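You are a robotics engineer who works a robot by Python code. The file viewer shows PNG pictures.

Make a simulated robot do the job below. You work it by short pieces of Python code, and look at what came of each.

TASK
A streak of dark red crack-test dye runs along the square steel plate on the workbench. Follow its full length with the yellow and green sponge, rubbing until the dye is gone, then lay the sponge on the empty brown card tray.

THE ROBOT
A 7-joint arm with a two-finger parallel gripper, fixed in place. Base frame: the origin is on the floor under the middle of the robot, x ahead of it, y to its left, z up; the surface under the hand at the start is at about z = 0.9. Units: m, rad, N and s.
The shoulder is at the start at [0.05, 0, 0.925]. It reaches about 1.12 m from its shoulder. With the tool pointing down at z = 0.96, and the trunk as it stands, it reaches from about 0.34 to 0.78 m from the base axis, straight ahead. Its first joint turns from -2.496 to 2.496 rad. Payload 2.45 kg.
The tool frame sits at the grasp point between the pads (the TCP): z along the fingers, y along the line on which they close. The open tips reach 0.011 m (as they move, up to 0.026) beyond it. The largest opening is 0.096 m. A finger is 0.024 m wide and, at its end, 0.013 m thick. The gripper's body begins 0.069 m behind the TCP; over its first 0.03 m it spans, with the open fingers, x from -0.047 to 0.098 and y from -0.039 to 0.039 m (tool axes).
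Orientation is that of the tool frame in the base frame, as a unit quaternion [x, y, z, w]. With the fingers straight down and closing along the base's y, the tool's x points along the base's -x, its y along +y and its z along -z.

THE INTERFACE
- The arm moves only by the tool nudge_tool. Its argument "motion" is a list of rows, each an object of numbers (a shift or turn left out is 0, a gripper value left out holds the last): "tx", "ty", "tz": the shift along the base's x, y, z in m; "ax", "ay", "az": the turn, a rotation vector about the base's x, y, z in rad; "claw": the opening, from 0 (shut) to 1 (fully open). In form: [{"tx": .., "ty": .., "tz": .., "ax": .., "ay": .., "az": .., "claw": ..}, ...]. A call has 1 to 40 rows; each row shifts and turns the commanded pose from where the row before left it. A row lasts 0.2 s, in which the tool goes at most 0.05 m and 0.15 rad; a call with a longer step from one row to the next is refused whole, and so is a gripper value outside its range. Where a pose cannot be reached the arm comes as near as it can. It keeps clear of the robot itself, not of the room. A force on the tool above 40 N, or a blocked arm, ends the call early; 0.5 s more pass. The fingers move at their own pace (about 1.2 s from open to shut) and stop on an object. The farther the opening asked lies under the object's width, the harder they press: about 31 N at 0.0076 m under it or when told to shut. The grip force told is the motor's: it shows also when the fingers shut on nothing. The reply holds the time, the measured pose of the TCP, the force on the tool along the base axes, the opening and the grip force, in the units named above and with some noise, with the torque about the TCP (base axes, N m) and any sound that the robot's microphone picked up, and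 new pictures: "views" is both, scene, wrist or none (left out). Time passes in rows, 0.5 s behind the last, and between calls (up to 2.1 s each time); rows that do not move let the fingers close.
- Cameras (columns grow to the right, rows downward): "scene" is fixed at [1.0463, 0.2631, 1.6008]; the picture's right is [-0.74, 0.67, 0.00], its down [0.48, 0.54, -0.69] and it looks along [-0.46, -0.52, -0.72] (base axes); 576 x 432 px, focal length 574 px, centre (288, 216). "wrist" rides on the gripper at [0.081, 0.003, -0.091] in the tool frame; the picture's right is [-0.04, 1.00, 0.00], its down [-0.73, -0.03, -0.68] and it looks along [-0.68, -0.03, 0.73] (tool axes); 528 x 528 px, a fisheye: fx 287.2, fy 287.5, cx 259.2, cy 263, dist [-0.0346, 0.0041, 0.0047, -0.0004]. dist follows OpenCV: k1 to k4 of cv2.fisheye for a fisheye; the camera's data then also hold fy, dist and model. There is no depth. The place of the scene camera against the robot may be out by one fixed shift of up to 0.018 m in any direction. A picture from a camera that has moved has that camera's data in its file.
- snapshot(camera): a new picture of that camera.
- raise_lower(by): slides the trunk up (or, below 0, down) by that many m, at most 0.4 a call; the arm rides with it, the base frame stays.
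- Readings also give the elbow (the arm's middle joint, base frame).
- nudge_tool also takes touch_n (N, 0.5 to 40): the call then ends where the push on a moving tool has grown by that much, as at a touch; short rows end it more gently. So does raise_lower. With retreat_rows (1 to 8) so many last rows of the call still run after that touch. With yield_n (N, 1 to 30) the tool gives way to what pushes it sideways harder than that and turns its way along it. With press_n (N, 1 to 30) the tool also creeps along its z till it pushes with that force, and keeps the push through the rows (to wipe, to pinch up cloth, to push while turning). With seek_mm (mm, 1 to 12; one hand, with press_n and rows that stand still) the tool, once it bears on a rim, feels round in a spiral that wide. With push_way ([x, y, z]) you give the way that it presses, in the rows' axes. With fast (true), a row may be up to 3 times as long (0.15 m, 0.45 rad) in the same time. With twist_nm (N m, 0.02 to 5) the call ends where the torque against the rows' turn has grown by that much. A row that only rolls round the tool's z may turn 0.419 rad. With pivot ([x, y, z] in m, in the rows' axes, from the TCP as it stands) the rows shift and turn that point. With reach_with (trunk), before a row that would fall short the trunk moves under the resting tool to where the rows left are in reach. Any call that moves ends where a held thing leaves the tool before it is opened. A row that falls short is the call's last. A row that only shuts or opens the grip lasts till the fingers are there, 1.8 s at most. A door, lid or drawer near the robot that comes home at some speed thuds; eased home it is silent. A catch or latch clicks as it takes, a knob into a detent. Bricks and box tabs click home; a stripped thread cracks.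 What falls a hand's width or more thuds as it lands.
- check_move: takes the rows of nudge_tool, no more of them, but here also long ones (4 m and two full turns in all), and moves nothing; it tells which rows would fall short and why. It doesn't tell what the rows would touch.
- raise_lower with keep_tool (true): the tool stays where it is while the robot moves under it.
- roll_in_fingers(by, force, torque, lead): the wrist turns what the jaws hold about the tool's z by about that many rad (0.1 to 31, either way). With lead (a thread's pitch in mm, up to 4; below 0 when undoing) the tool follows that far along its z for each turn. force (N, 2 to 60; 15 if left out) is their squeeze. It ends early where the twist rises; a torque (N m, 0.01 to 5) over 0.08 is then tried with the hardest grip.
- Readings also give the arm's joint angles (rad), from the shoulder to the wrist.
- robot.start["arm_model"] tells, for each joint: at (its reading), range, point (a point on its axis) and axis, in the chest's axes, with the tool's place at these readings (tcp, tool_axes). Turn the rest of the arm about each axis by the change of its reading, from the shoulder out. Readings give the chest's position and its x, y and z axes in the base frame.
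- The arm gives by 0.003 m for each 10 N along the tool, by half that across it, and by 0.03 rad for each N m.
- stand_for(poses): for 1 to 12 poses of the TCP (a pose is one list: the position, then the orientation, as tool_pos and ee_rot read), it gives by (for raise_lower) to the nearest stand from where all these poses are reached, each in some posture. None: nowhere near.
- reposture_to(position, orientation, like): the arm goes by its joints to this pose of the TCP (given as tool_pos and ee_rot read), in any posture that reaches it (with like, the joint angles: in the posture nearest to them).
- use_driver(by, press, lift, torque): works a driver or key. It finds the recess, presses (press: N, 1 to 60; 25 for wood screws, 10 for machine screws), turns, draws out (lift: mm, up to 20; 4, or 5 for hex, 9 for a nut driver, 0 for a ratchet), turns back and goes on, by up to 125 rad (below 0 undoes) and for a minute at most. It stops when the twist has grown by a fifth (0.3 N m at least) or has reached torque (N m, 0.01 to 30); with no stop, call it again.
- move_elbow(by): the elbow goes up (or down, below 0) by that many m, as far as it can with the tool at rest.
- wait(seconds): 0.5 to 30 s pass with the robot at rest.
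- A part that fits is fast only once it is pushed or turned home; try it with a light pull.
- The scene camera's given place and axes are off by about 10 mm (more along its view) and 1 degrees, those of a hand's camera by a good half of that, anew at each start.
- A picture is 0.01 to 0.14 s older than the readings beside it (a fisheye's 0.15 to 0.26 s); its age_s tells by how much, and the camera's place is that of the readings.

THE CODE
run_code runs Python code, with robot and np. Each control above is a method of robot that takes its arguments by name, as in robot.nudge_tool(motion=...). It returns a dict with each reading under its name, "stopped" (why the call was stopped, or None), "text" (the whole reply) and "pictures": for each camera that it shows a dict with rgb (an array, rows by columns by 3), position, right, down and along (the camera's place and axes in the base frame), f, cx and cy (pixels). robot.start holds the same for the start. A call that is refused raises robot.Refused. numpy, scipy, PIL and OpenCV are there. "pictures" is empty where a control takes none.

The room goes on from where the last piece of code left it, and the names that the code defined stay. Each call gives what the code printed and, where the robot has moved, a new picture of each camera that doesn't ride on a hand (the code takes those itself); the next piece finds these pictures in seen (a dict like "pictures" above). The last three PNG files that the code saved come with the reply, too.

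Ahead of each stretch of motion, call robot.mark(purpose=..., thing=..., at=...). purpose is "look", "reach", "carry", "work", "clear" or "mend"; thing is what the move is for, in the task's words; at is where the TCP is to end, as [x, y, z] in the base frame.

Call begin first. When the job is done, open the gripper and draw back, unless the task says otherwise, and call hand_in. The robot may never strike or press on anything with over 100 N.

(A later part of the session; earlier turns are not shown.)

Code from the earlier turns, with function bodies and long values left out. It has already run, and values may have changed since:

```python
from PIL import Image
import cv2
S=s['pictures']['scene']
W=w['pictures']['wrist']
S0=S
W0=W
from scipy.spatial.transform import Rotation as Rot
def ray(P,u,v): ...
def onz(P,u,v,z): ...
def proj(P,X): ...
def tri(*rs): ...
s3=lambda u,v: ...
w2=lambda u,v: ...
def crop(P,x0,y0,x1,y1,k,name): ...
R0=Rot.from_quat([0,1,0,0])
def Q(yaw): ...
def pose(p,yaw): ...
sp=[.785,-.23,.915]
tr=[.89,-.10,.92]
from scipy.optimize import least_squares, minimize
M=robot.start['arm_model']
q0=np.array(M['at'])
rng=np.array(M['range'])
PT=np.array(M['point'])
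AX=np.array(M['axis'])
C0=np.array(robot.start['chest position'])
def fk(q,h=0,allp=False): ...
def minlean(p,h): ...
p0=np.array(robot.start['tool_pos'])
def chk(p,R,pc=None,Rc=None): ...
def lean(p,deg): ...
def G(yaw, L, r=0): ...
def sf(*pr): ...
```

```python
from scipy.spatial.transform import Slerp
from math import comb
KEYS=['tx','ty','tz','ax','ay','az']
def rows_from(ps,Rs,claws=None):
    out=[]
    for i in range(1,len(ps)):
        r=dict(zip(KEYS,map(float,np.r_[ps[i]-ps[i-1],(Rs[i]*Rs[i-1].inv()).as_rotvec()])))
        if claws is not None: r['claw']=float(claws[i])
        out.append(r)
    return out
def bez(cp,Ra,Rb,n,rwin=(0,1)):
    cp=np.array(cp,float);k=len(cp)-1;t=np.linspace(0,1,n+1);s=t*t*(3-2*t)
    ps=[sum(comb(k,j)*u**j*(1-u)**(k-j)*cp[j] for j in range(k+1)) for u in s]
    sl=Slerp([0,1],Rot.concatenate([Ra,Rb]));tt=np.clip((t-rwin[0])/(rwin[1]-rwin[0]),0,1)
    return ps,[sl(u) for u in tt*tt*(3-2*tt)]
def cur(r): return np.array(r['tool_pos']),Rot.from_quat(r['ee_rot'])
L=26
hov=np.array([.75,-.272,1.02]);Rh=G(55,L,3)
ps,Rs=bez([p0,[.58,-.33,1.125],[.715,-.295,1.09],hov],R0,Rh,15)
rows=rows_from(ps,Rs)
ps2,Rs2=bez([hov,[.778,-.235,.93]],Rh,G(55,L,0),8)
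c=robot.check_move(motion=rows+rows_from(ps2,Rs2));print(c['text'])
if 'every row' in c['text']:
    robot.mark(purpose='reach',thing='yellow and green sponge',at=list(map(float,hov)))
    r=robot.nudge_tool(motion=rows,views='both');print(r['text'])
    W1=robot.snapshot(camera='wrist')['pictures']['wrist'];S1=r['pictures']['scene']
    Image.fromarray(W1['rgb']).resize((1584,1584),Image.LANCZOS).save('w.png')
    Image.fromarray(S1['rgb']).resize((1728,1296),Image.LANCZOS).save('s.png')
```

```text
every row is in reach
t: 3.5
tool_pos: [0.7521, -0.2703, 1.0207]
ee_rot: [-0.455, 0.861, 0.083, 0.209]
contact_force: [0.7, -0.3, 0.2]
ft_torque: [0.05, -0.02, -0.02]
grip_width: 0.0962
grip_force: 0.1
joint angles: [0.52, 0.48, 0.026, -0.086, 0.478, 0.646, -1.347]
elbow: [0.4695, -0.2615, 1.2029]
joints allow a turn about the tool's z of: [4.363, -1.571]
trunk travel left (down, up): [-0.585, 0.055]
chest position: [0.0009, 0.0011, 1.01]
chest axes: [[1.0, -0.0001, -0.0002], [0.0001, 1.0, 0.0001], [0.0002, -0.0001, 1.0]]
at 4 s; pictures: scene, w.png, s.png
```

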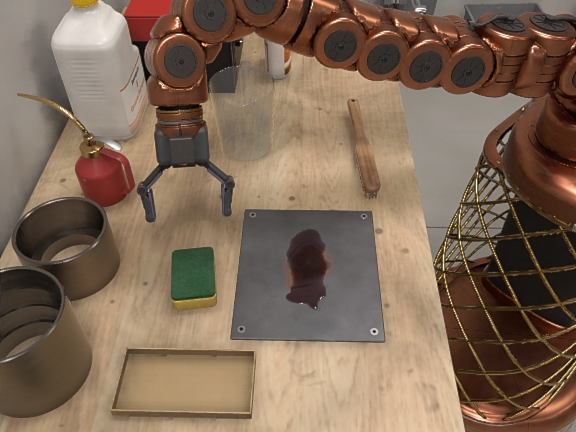

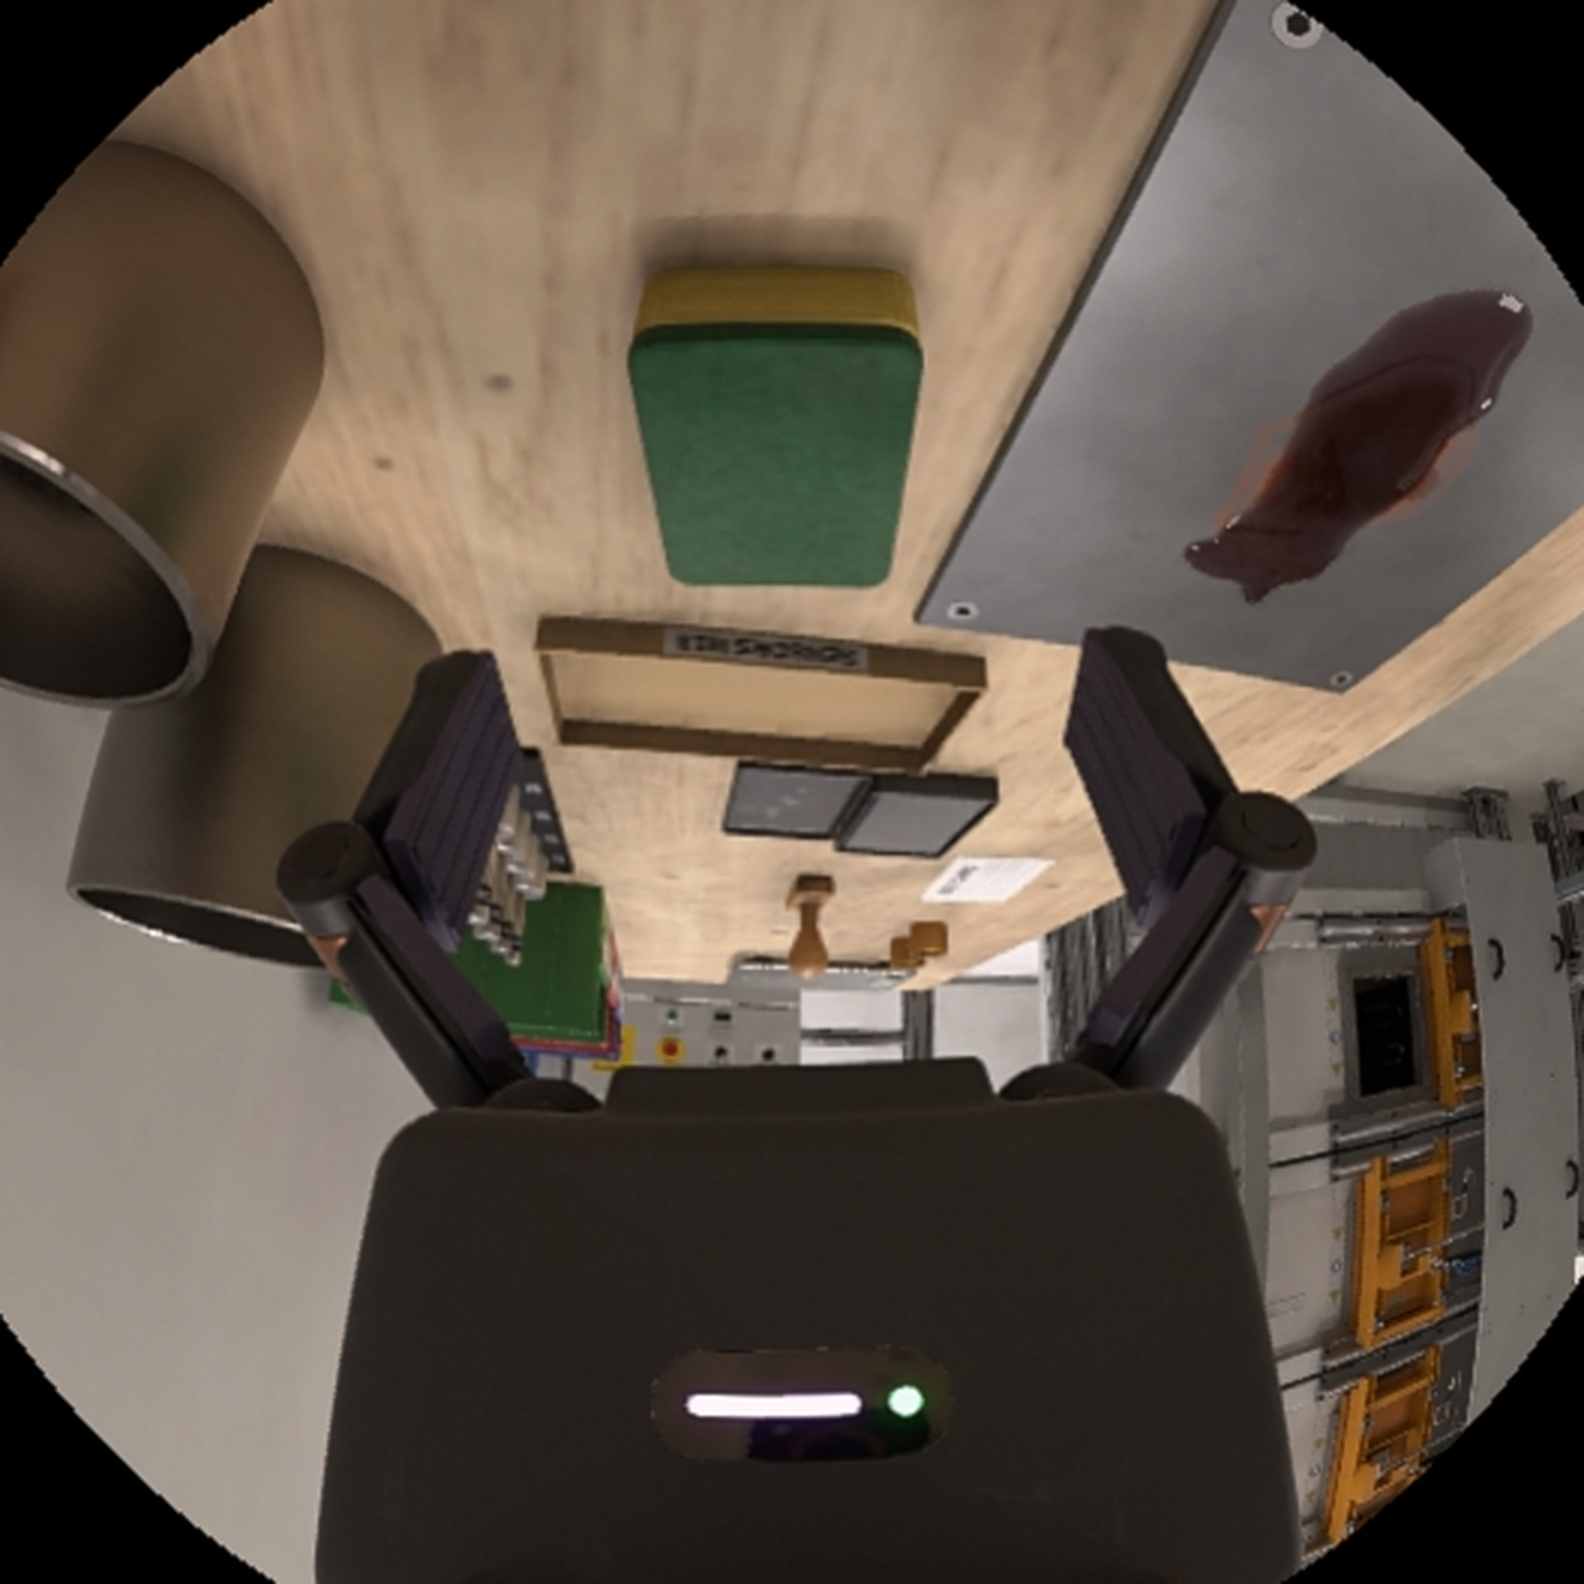

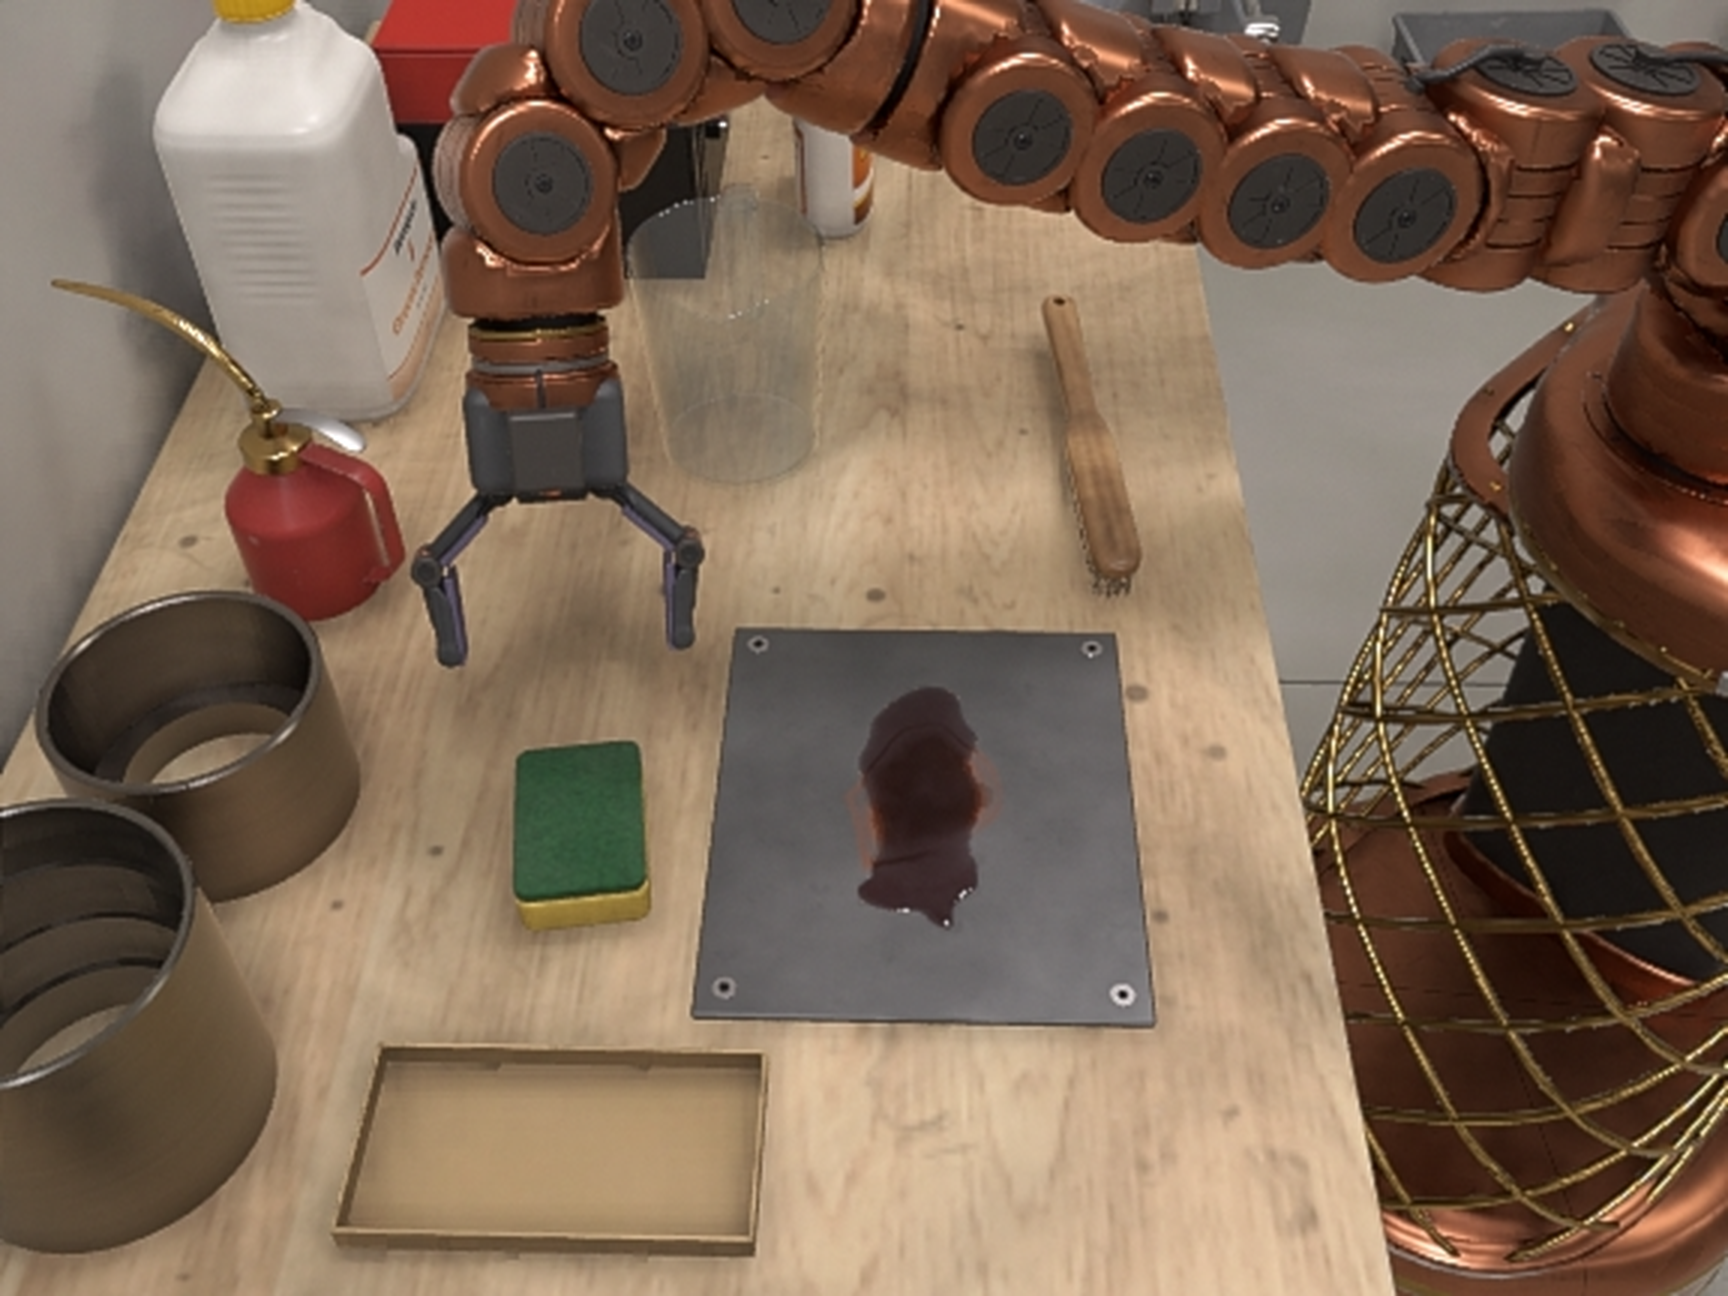

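```python
pc1,Rc1=cur(r)
w3=s3
def adj(P,x,wrist):
    A=np.array([P['right'],P['down'],P['along']]).T
    A2=A@Rot.from_rotvec(x[3:]).as_matrix();o=dict(P)
    o['position']=np.array(P['position'])+A@x[:3];o['right'],o['down'],o['along']=A2.T;return o
views={'S':S0,'W0':W0,'W1':W1}
feat={ # name:(plane,obs)
'sTL':('p',{'S':s3(758,644),'W0':w2(675,471),'W1':w3(1297,24)}),
'sTR':('p',{'S':s3(1091,649),'W0':w2(882,311)}),
'sBR':('p',{'S':s3(1122,994),'W0':w2(963,496),'W1':w3(1341,679)}),
'sBL':('p',{'S':s3(724,987),'W1':w3(962,610)}),
'k1':('t',{'S':s3(670,590),'W0':w2(569,472)}),
'k2':('t',{'S':s3(875,595),'W0':w2(706,367)}),
'k3':('t',{'S':s3(436,850),'W1':w3(499,382)}),
'k4':('t',{'S':s3(337,905),'W1':w3(383,463)}),
'k5':('t',{'S':s3(1136,693),'W0':w2(967,331)}),
'k6':('t',{'S':s3(538,388),'W0':w2(262,421)}),
'k7':('t',{'S':s3(1023,432),'W0':w2(650,88)}),
'k8':('t',{'S':s3(776,590),'W0':w2(636,418)}),
't1':('r',{'S':s3(381,1046),'W1':w3(537,648)}),
't2':('r',{'S':s3(768,1054),'W1':w3(986,688)}),
't3':('r',{'S':s3(755,1241),'W1':w3(924,770)}),
't4':('r',{'S':s3(334,1232),'W1':w3(560,743)}),
}
# fingertips in the scene picture (tool frame points)
tips=[(pc1+Rc1.apply([0,-.0545,.008]),s3(451,661)),(pc1+Rc1.apply([0,.0545,.008]),s3(682,644))]
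def solve():
    names=list(feat)
    def res(x):
        V={k:adj(P,x[:6] if k=='S' else x[6:12],k!='S') for k,P in views.items()}
        zz={'t':x[12],'p':x[13],'r':x[14]};e=[]
        for i,n in enumerate(names):
            X=np.r_[x[15+2*i:17+2*i],zz[feat[n][0]]]
            for k,uv in feat[n][1].items(): e+=list((proj(V[k],X)-uv)/.6)
        for X,uv in tips: e+=list((proj(V['S'],X)-uv)/1.5)
        e+=list(x[:3]/[.01,.01,.015])+list(x[3:6]/.015)+list(x[6:9]/.004)+list(x[9:12]/.009)+[(x[13]-x[12]-.004)/.002,(x[12]-.9)/.01]
        return np.array(e)
    x0=np.r_[np.zeros(12),.9,.903,.915,np.concatenate([onz(S0,*feat[n][1]['S'],.9)[:2] for n in names])]
    o=least_squares(res,x0,x_scale=.01);x=o.x;sd=np.sqrt(np.diag(np.linalg.inv(o.jac.T@o.jac)))
    print('rms',np.sqrt(np.mean(o.fun**2)),'\nS',x[:6],'\nW',x[6:12],'\nz',x[12:15],sd[12:17])
    for i,n in enumerate(names): print(n,x[15+2*i:17+2*i])
    return x
x=solve()
Sa=adj(S0,x[:6],0);W1a=adj(W1,x[6:12],1)
for n,a,b in [('nl',(516,749),(627,343)),('nr',(639,739),(925,343)),('fr',(648,886),(887,588)),('fl',(512,897),(671,585))]:
    print(n,tri(ray(Sa,*s3(*a)),ray(W1a,*w3(*b))))
print('bottom near',onz(W1a,*w3(780,266),x[12]),'bottom far',onz(Sa,*s3(588,924),x[12]))
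```

```text
rms 2.9370997998641446 
S [ 0.016  -0.0039 -0.0235  0.0094 -0.009   0.025 ] 
W [-0.0007  0.0058 -0.011  -0.0249 -0.0034 -0.0216] 
z [0.9047 0.9048 0.9174] [0.0028 0.0028 0.0029 0.0015 0.0015]
sTL [ 0.6259 -0.288 ]
sTR [ 0.4869 -0.1569]
sBR [0.6499 0.0124]
sBL [ 0.7876 -0.1205]
k1 [ 0.6294 -0.3649]
k2 [ 0.5427 -0.2783]
k3 [ 0.8396 -0.2929]
k4 [ 0.8973 -0.2973]
k5 [ 0.4921 -0.0967]
k6 [ 0.5749 -0.5819]
k7 [ 0.3701 -0.3256]
k8 [ 0.5832 -0.3212]
t1 [ 0.9292 -0.2001]
t2 [ 0.7993 -0.0739]
t3 [ 0.863 -0.007]
t4 [ 0.9933 -0.1339]
nl (array([ 0.7814, -0.2958,  0.9334]), [0.0018, 0.0018])
nr (array([ 0.7295, -0.2588,  0.9314]), [0.0004, 0.0004])
fr (array([ 0.7859, -0.1788,  0.9307]), [0.0001, 0.0001])
fl (array([ 0.8388, -0.2178,  0.9329]), [0.0008, 0.0008])
bottom near [ 0.7547 -0.2772  0.9047] bottom far [ 0.8127 -0.1983  0.9047]
at 4 s; pictures: none, as the robot has not moved
```

```python
def solve(verbose=True):
    names=list(feat)
    def res(x,pr=False):
        V={k:adj(P,x[:6] if k=='S' else x[6:12],k!='S') for k,P in views.items()}
        zz={'t':x[12],'p':x[13],'r':x[14]};e=[]
        for i,n in enumerate(names):
            X=np.r_[x[15+2*i:17+2*i],zz[feat[n][0]]]
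            for k,uv in feat[n][1].items(): e+=list((proj(V[k],X)-uv)/.6)
            if pr: print(n,X,{k:np.round(proj(V[k],X)-uv,1).tolist() for k,uv in feat[n][1].items()})
        for X,uv in tips:
            e+=list((proj(V['S'],X)-uv)/1.5)
            if pr: print('tip',proj(V['S'],X)-uv)
        e+=list(x[:3]/[.01,.01,.015])+list(x[3:6]/.015)+list(x[6:9]/.004)+list(x[9:12]/.009)+[(x[13]-x[12]-.004)/.002,(x[12]-.9)/.01]
        return np.array(e)
    x0=np.r_[np.zeros(12),.9,.903,.915,np.concatenate([onz(S0,*feat[n][1]['S'],.9)[:2] for n in names])]
    o=least_squares(res,x0,x_scale=.01);o=least_squares(res,o.x,x_scale=.01,loss='cauchy',f_scale=2.);x=o.x
    print('rms',np.sqrt(np.mean(o.fun**2)),'\nS',x[:6],'\nW',x[6:12],'\nz',x[12:15]);res(x,verbose)
    return x
x=solve()
def rep():
    global Sa,W1a
    Sa=adj(S0,x[:6],0);W1a=adj(W1,x[6:12],1)
    for n,a,b in [('nl',(516,749),(627,343)),('nr',(639,739),(925,343)),('fr',(648,886),(887,588)),('fl',(512,897),(671,585))]:
        print(n,tri(ray(Sa,*s3(*a)),ray(W1a,*w3(*b))))
    print('bottom near',onz(W1a,*w3(780,266),x[12]),'bottom far',onz(Sa,*s3(588,924),x[12]))
rep()
print({k:v for k,v in W1.items() if k!='rgb'}, Rc1.inv().apply(W1['position']-pc1))
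```

```text
rms 5.735895290332475 
S [-0.0019 -0.009  -0.0004  0.007   0.0094  0.0231] 
W [-0.0017  0.0085 -0.0132 -0.0057 -0.      0.0011] 
z [0.9026 0.9084 0.9171]
sTL [ 0.6213 -0.2885  0.9084] {'S': [0.0, 0.1], 'W0': [0.1, 0.0], 'W1': [0.0, -0.1]}
sTR [ 0.487  -0.1552  0.9084] {'S': [0.2, -0.2], 'W0': [-0.0, 0.2]}
sBR [0.6488 0.0069 0.9084] {'S': [0.2, 0.1], 'W0': [-0.2, 0.1], 'W1': [-0.0, -0.2]}
sBL [ 0.7827 -0.1265  0.9084] {'S': [0.0, 0.0], 'W1': [-0.0, -0.0]}
k1 [ 0.6252 -0.3639  0.9026] {'S': [0.1, -0.3], 'W0': [0.1, 0.2]}
k2 [ 0.541  -0.276   0.9026] {'S': [0.2, -0.0], 'W0': [-0.1, 0.1]}
k3 [ 0.8342 -0.2956  0.9026] {'S': [0.2, -0.1], 'W1': [-0.1, 0.1]}
k4 [ 0.8896 -0.3009  0.9026] {'S': [0.1, -0.1], 'W1': [-0.0, 0.1]}
k5 [ 0.5004 -0.1259  0.9026] {'S': [-7.2, 0.5], 'W0': [-30.9, -0.4]}
k6 [ 0.5668 -0.5784  0.9026] {'S': [-0.1, 0.2], 'W0': [-0.0, -0.1]}
k7 [ 0.3666 -0.3206  0.9026] {'S': [-0.2, -0.0], 'W0': [0.1, -0.1]}
k8 [ 0.5804 -0.3197  0.9026] {'S': [0.1, 0.0], 'W0': [-0.1, 0.1]}
t1 [ 0.9204 -0.2062  0.9171] {'S': [-0.1, 0.0], 'W1': [0.1, -0.1]}
t2 [ 0.7947 -0.0808  0.9171] {'S': [-0.2, -0.1], 'W1': [0.2, 0.3]}
t3 [ 0.8572 -0.0171  0.9171] {'S': [-0.1, -0.1], 'W1': [0.1, 0.3]}
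t4 [ 0.9834 -0.1423  0.9171] {'S': [0.1, 0.2], 'W1': [-0.1, -0.5]}
tip [-0.1213 -0.5416]
tip [-0.9656 -0.7652]
nl (array([ 0.7765, -0.2976,  0.9338]), [0.0006, 0.0006])
nr (array([ 0.7259, -0.2602,  0.9326]), [0.0001, 0.0001])
fr (array([ 0.7815, -0.183 ,  0.9321]), [0.0003, 0.0003])
fl (array([ 0.8329, -0.2221,  0.9332]), [0.0002, 0.0002])
bottom near [ 0.7516 -0.2777  0.9026] bottom far [ 0.8057 -0.2044  0.9026]
{'position': array([ 0.6815, -0.3606,  1.0647]), 'right': array([-0.7994,  0.6   , -0.031 ]), 'down': array([0.1935, 0.306 , 0.9321]), 'along': array([ 0.5688,  0.7391, -0.3607]), 'f': 287.2, 'cx': 259.2, 'cy': 263.0, 'fy': 287.5, 'dist': array([-0.0346,  0.0041,  0.0047, -0.0004]), 'model': 'fisheye', 'age_s': 0.221} [ 0.0837  0.0041 -0.0898]
at 4 s; pictures: none, as the robot has not moved
```

```python
del feat['k5']
x=solve(False);rep()
for nm,P in (('raw',W1),('adj',W1a)):
    print(nm,[np.round((proj(P,pc1+Rc1.apply([a,b,.011]))+.5)*3).tolist() for b in(-.048,.048) for a in (.011,-.011)])
def topview(P,z,c,yaw,hw,hh,res=.0005):
    u=np.array([np.cos(np.radians(yaw)),np.sin(np.radians(yaw)),0]);v=np.array([-u[1],u[0],0])
    a,b=np.meshgrid(np.arange(-hw,hw,res),np.arange(-hh,hh,res))
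    X=np.array([c[0],c[1],z])+a.reshape(-1,1)*v+b.reshape(-1,1)*u
    uv=proj(P,X).reshape(a.shape+(2,)).astype(np.float32)
    return cv2.remap(P['rgb'],uv[...,0],uv[...,1],cv2.INTER_CUBIC)
sc=np.array([onz(Sa,*feat[k][1]['S'],x[13]) for k in('sTL','sTR','sBR','sBL')]);PC=sc.mean(0)
d=(sc[2]+sc[3]-sc[0]-sc[1]);PY=np.degrees(np.arctan2(d[1],d[0]));print(PC,PY)
ims=[topview(P,x[13],PC,PY,.125,.15,.0004) for P in (Sa,W1a)]
for im in ims:
    for k in range(-5,6):
        cv2.line(im,(int(312.5+k*50),0),(int(312.5+k*50),12),(255,255,0),1);cv2.line(im,(0,375+k*50),(12,375+k*50),(255,255,0),1)
    cv2.drawMarker(im,(312,375),(0,255,0))
Image.fromarray(np.hstack(ims)).save('t.png')
crop(W1,110,190,420,330,5,'w.png')
```

```text
rms 0.5471720244943412 
S [-0.0025 -0.0103 -0.0005  0.0058  0.0101  0.021 ] 
W [-0.0016  0.009  -0.0129 -0.0053  0.001   0.0013] 
z [0.9027 0.9089 0.9174]
nl (array([ 0.7766, -0.2971,  0.934 ]), [0.0007, 0.0007])
nr (array([ 0.726 , -0.2598,  0.9329]), [0.0002, 0.0002])
fr (array([ 0.7814, -0.1826,  0.9325]), [0.0002, 0.0002])
fl (array([ 0.8329, -0.2216,  0.9335]), [0.0003, 0.0003])
bottom near [ 0.7517 -0.2771  0.9027] bottom far [ 0.8057 -0.204   0.9027]
raw [[458.0, 699.0], [492.0, 803.0], [1090.0, 680.0], [1065.0, 788.0]]
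adj [[494.0, 650.0], [523.0, 749.0], [1070.0, 631.0], [1050.0, 733.0]]
[ 0.635  -0.1406  0.9089] 45.15435164396991
at 4 s; pictures: t.png, w.png
```

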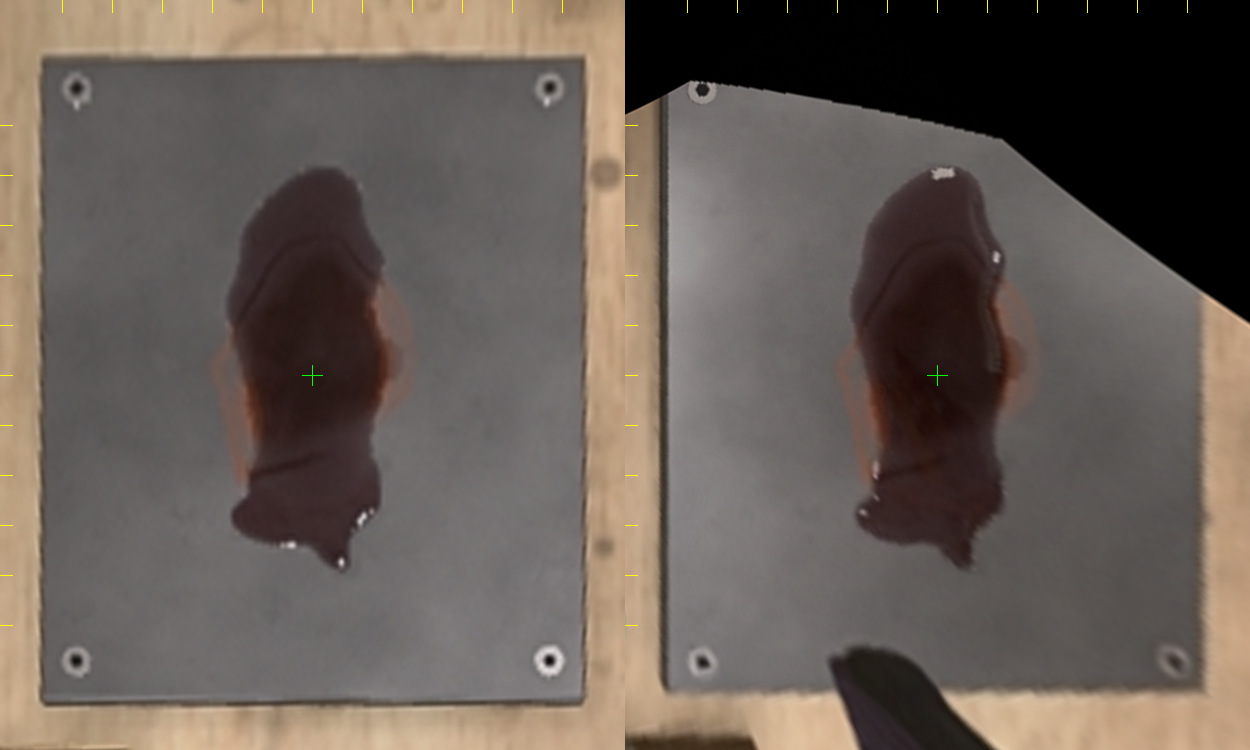

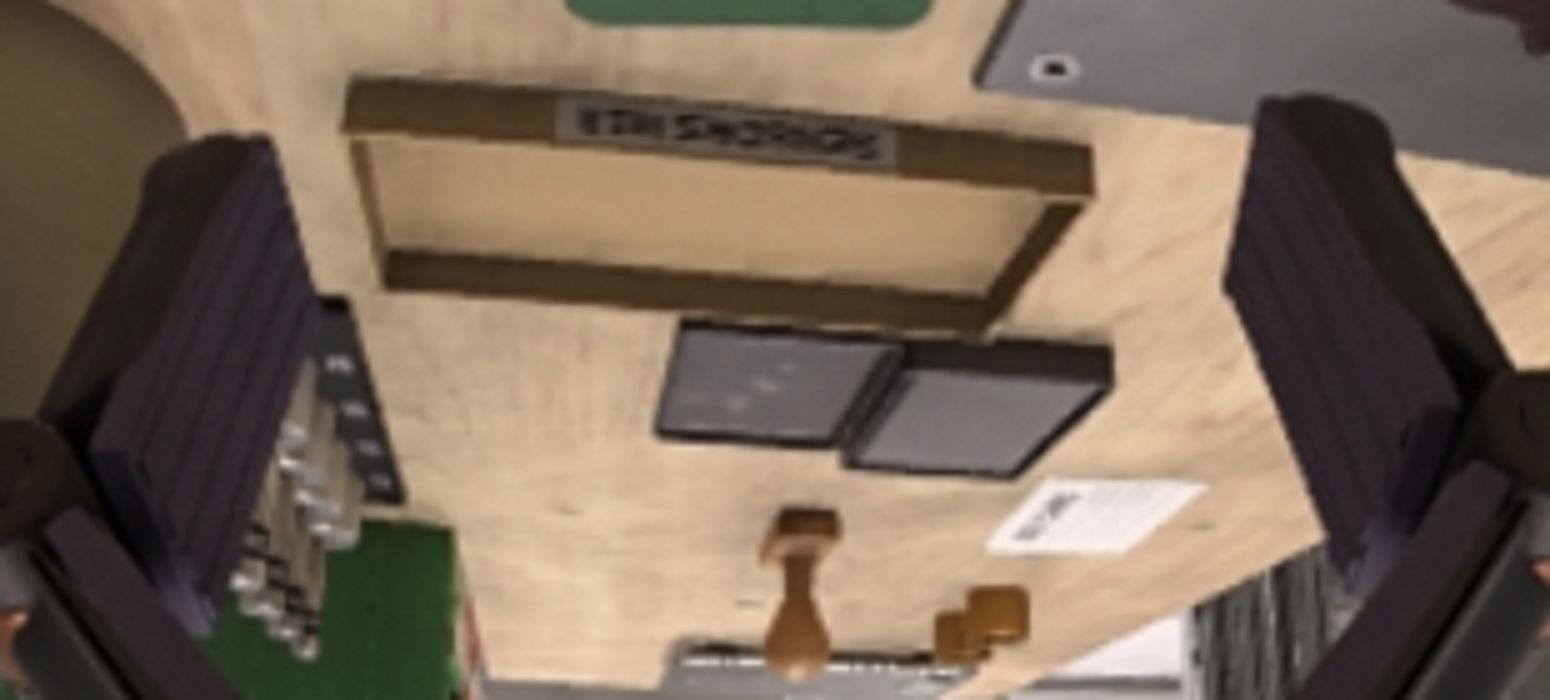

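```python
gp=np.array([.7768,-.2435,.938])
for rr in (0,1,2,3):
    Rg=G(53.8,L,rr)
    ps,Rs=bez([hov,(hov+gp)/2+[.002,.003,0],gp],Rh,Rg,8)
    rows=rows_from(ps,Rs);c=robot.check_move(motion=rows);print(rr,c['text'])
    if 'every row' in c['text']: break
if 'every row' in c['text']:
    robot.mark(purpose='reach',thing='yellow and green sponge',at=list(map(float,gp)))
    r=robot.nudge_tool(motion=rows,views='both');print(r['text'])
    W2=r['pictures']['wrist'];S2=r['pictures']['scene']
    print((cur(r)[1]*Rg.inv()).as_rotvec())
    Image.fromarray(W2['rgb']).resize((1056,1056),Image.LANCZOS).save('w.png')
    crop(S2,110,170,310,350,6,'s.png')
```

```text
0 every row is in reach
t: 5.8
tool_pos: [0.7764, -0.2421, 0.9387]
ee_rot: [-0.444, 0.868, 0.098, 0.198]
contact_force: [-0.2, 0.5, 0.3]
ft_torque: [0.0, 0.02, -0.01]
grip_width: 0.0962
grip_force: 0.1
joint angles: [0.463, 0.539, 0.03, -0.117, 0.473, 0.634, -1.292]
elbow: [0.4984, -0.2428, 1.1327]
joints allow a turn about the tool's z of: [0.0, 0.0]
trunk travel left (down, up): [-0.585, 0.055]
chest position: [0.0008, 0.0012, 1.01]
chest axes: [[1.0, 0.0, 0.0], [0.0, 1.0, 0.0], [0.0, 0.0, 1.0]]
[-0.0099  0.0002  0.0053]
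at 6 s; pictures: scene, w.png, s.png
```

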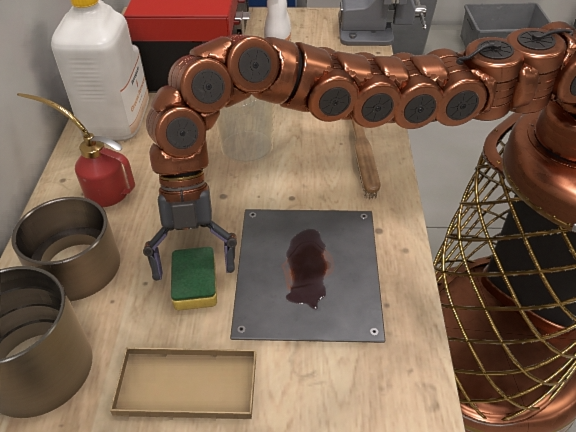

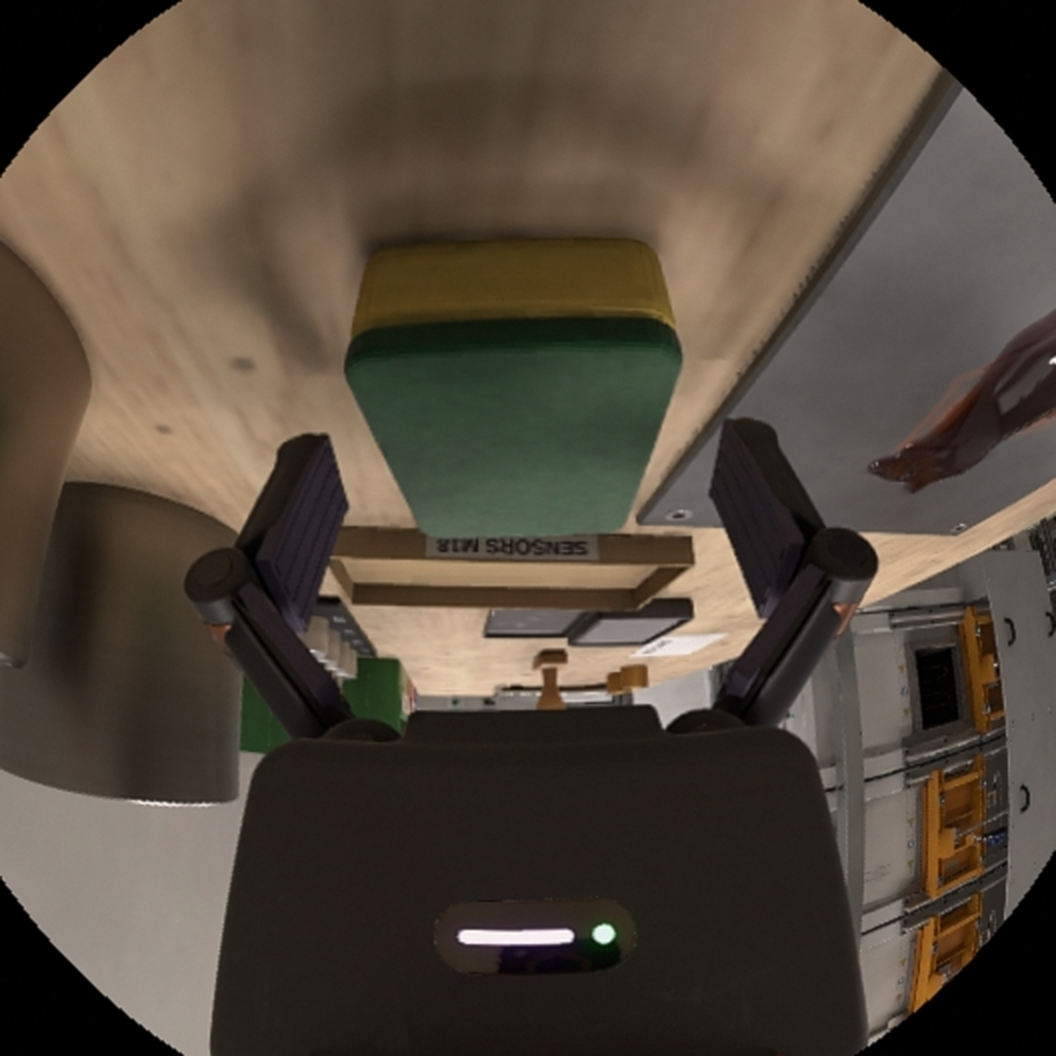

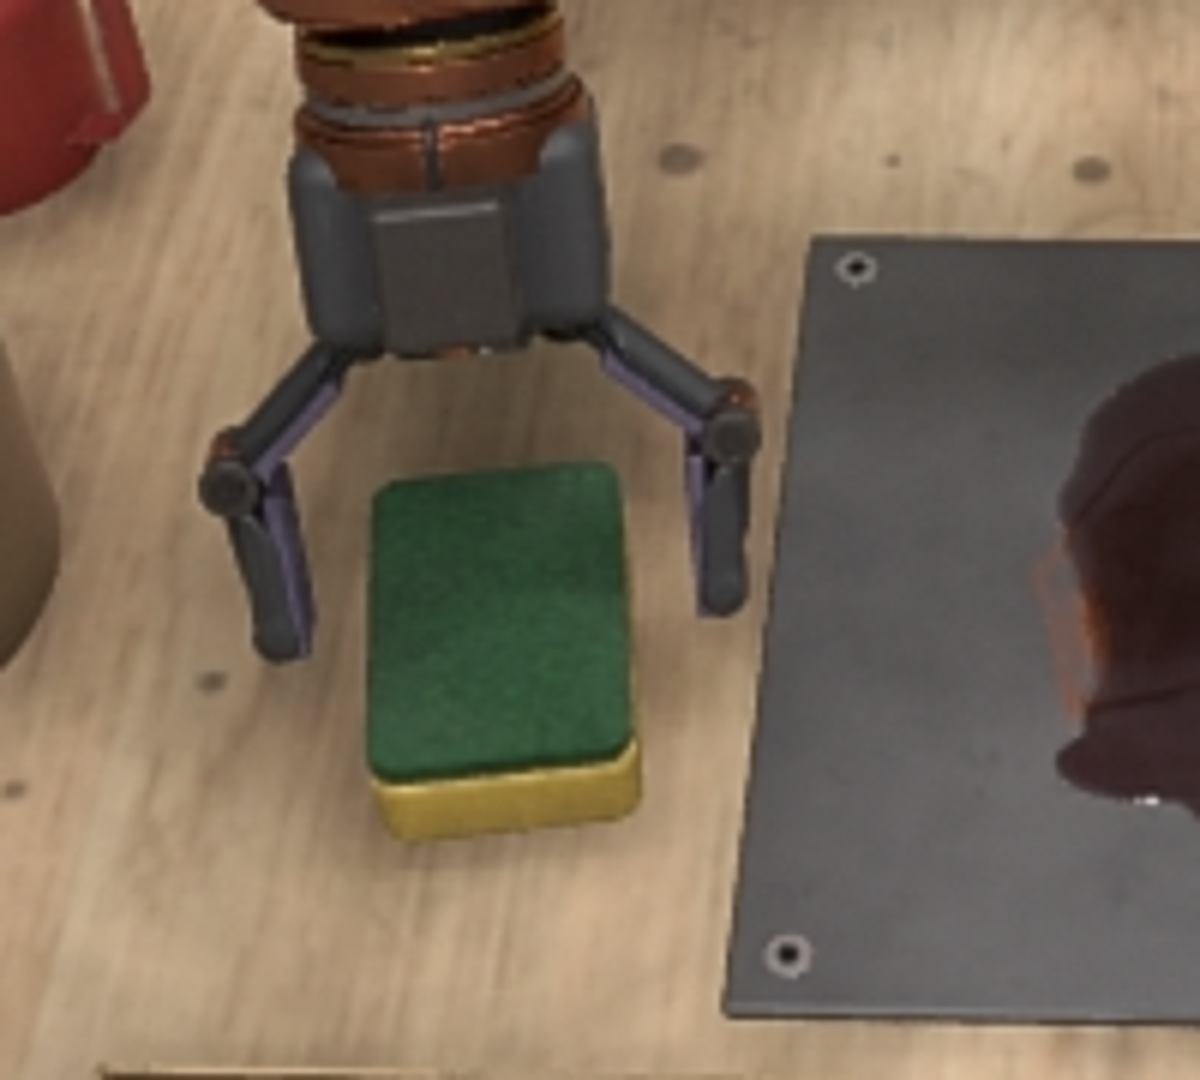

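```python
W2=robot.snapshot(camera='wrist')['pictures']['wrist']
views['W2']=W2
feat['sBL'][1]['W2']=w2(679,514);feat['sBR'][1]['W2']=w2(959,526);feat['k3'][1]['W2']=w2(240,364);feat['k4'][1]['W2']=w2(163,429);feat['t2'][1]['W2']=w2(695,564)
x=solve(False);rep();W2a=adj(W2,x[6:12],1)
print('bottom near',onz(W2a,*w2(510,238),x[12]),tri(ray(W2a,*w2(510,238)),ray(W1a,*w3(780,266))),'top far',tri(ray(W2a,*w2(523,536)),ray(Sa,*s3(580,891))))
robot.mark(purpose='reach',thing='yellow and green sponge',at=list(map(float,gp)))
r=robot.nudge_tool(motion=[dict(claw=.5)],views='both');print(r['text'])
W3=robot.snapshot(camera='wrist')['pictures']['wrist'];S3=r['pictures']['scene']
Image.fromarray(W3['rgb']).resize((1056,1056),Image.LANCZOS).save('w.png')
crop(S3,110,170,310,350,6,'s.png')
```

```text
rms 0.5743511422371371 
S [-0.0039 -0.0095 -0.0044  0.0052  0.0121  0.0261] 
W [-0.0023  0.0067 -0.0145 -0.0026 -0.0029  0.0043] 
z [0.8994 0.9052 0.9138]
nl (array([ 0.7763, -0.2994,  0.9311]), [0.0005, 0.0005])
nr (array([ 0.7255, -0.2614,  0.9299]), [0.0, 0.0])
fr (array([ 0.7817, -0.1841,  0.9293]), [0.0004, 0.0004])
fl (array([ 0.8333, -0.2237,  0.9304]), [0.0002, 0.0002])
bottom near [ 0.7514 -0.2791  0.8994] bottom far [ 0.806  -0.2057  0.8994]
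bottom near [ 0.7522 -0.2795  0.8994] (array([ 0.7516, -0.2795,  0.8998]), [0.0004, 0.0004]) top far (array([ 0.8078, -0.2039,  0.9306]), [0.0003, 0.0003])
t: 6.9
tool_pos: [0.7764, -0.2421, 0.9389]
ee_rot: [-0.444, 0.868, 0.098, 0.198]
contact_force: [-0.3, 1.1, 3.4]
mean force: [-0.14, -0.06, 1.13]
ft_torque: [-0.01, 0.0, 0.05]
grip_width: 0.049
grip_force: 5.2
joint angles: [0.464, 0.538, 0.03, -0.113, 0.473, 0.63, -1.295]
elbow: [0.4957, -0.2458, 1.133]
joints allow a turn about the tool's z of: [0.0, 0.0]
trunk travel left (down, up): [-0.585, 0.055]
chest position: [0.0007, 0.0012, 1.01]
chest axes: [[1.0, -0.0001, 0.0001], [0.0001, 1.0, 0.0], [-0.0001, 0.0, 1.0]]
at 7 s; pictures: scene, w.png, s.png
```

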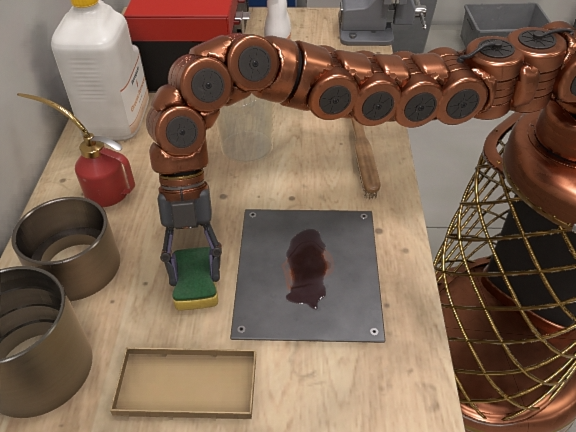

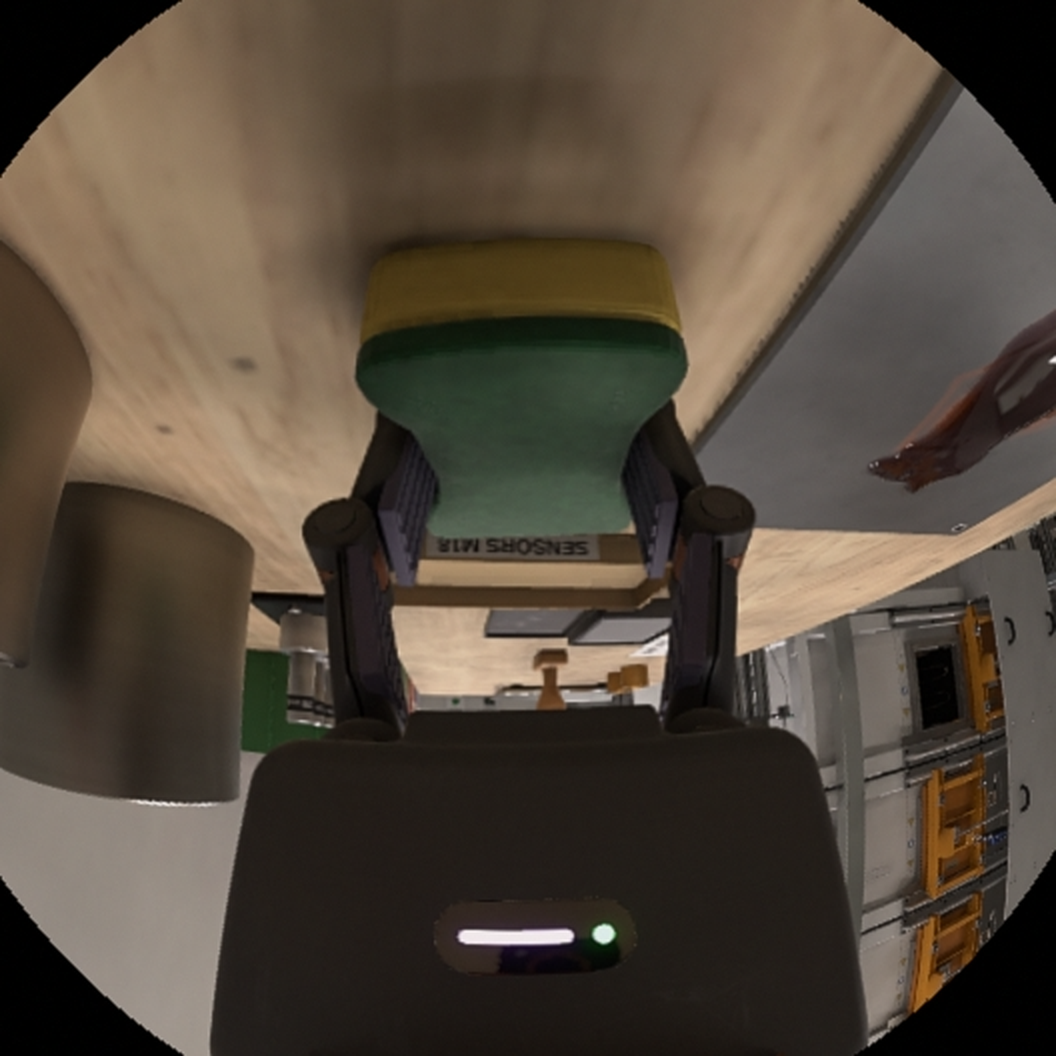

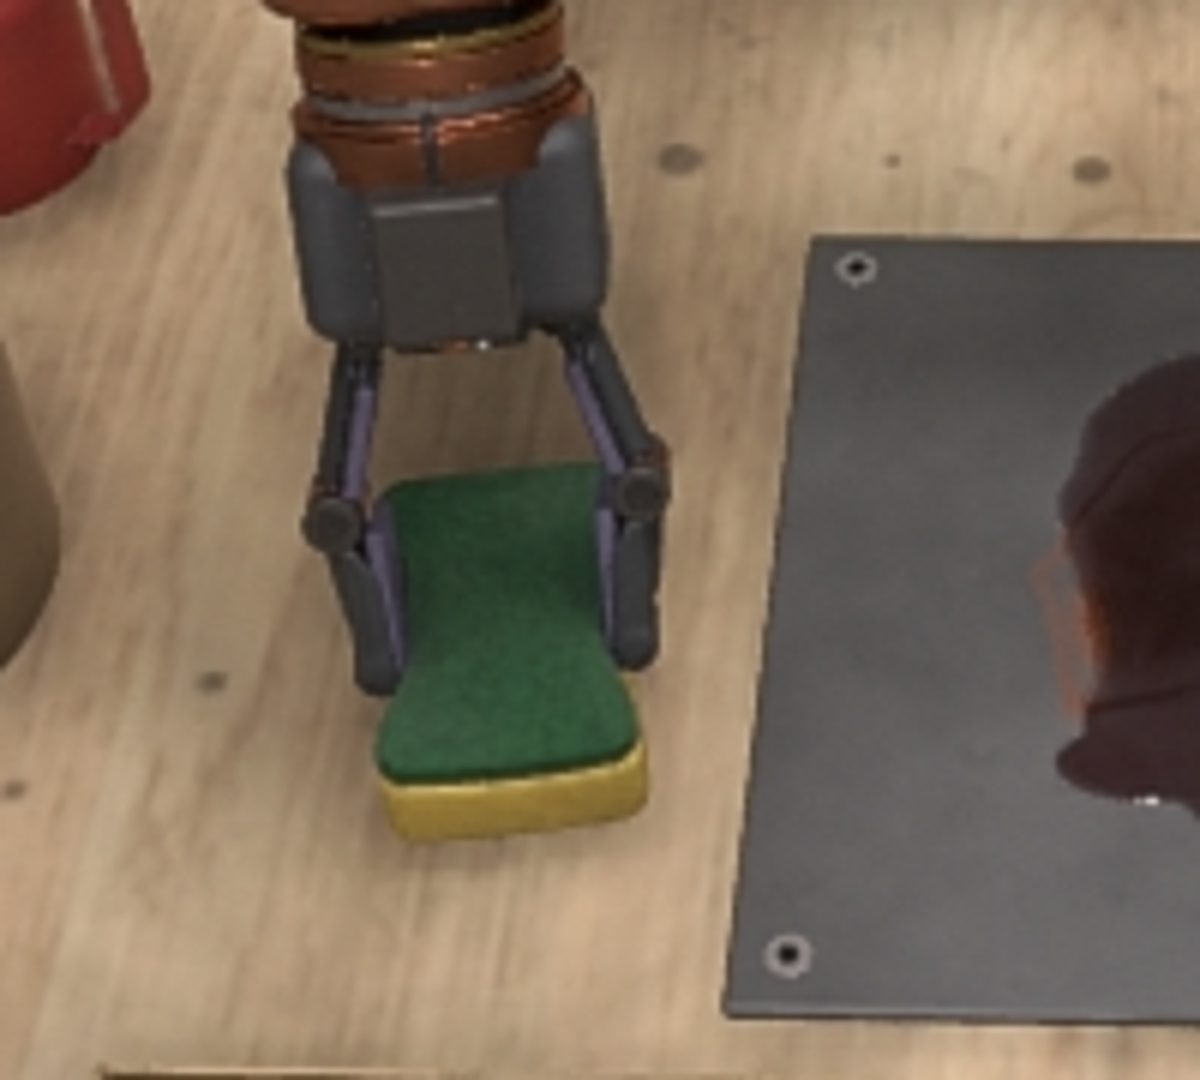

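```python
r=robot.nudge_tool(motion=[dict(claw=.27)],views='both');print(r['text'])
W3=robot.snapshot(camera='wrist')['pictures']['wrist'];S3=r['pictures']['scene']
Image.fromarray(W3['rgb']).resize((1056,1056),Image.LANCZOS).save('w.png')
crop(S3,110,170,310,350,6,'s.png')
sc=np.array([onz(Sa,*feat[k][1]['S'],x[13]) for k in('sTL','sTR','sBR','sBL')]);PC=sc.mean(0)
d=(sc[2]+sc[3]-sc[0]-sc[1]);PY=np.degrees(np.arctan2(d[1],d[0]));print(PC,PY)
U=np.array([np.cos(np.radians(PY)),np.sin(np.radians(PY)),0]);V=np.array([-U[1],U[0],0])
uv=lambda p:np.array([(p-PC)@U,(p-PC)@V,p[2]])
PL=lambda u,v,z:np.r_[(PC+u*U+v*V)[:2],z]
W0a=adj(W0,x[6:12],1)
b=tri(ray(Sa,*s3(1118,568)),ray(W0a,*w2(890,266)));print('brush tip',b,uv(b[0]))
print('jug',uv(onz(Sa,*s3(742,438),.9)))
TC=np.array([onz(Sa,*feat[k][1]['S'],x[14]) for k in('t1','t2','t3','t4')]);print(TC,[uv(t) for t in TC]);print(uv(gp))
```

```text
t: 9.0
tool_pos: [0.7765, -0.2428, 0.942]
ee_rot: [-0.443, 0.868, 0.102, 0.202]
contact_force: [-1.2, -1.3, 6.2]
mean force: [-0.05, -1.15, 5.64]
ft_torque: [0.03, -0.02, -0.04]
grip_width: 0.0283
grip_force: 11.1
joint angles: [0.447, 0.543, 0.044, -0.119, 0.487, 0.634, -1.297]
elbow: [0.4991, -0.2453, 1.1345]
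joints allow a turn about the tool's z of: [0.0, 0.0]
trunk travel left (down, up): [-0.585, 0.055]
chest position: [-0.0007, -0.0004, 1.0165]
chest axes: [[1.0, 0.0, 0.0003], [0.0, 1.0, -0.0001], [-0.0003, 0.0001, 1.0]]
[ 0.6344 -0.141   0.9052] 44.86340207604554
brush tip (array([ 0.446 , -0.1729,  0.9296]), [0.001, 0.001]) [-0.1561  0.1103  0.9296]
jug [-0.3084 -0.1196  0.9   ]
[[ 0.9213 -0.2082  0.9138]
 [ 0.7951 -0.081   0.9138]
 [ 0.8585 -0.0172  0.9138]
 [ 0.9852 -0.1445  0.9138]] [array([ 0.1559, -0.2501,  0.9138]), array([ 0.1563, -0.0709,  0.9138]), array([ 0.2461, -0.0704,  0.9138]), array([ 0.2462, -0.25  ,  0.9138])]
[ 0.0286 -0.1731  0.938 ]
at 9 s; pictures: scene, w.png, s.png
```

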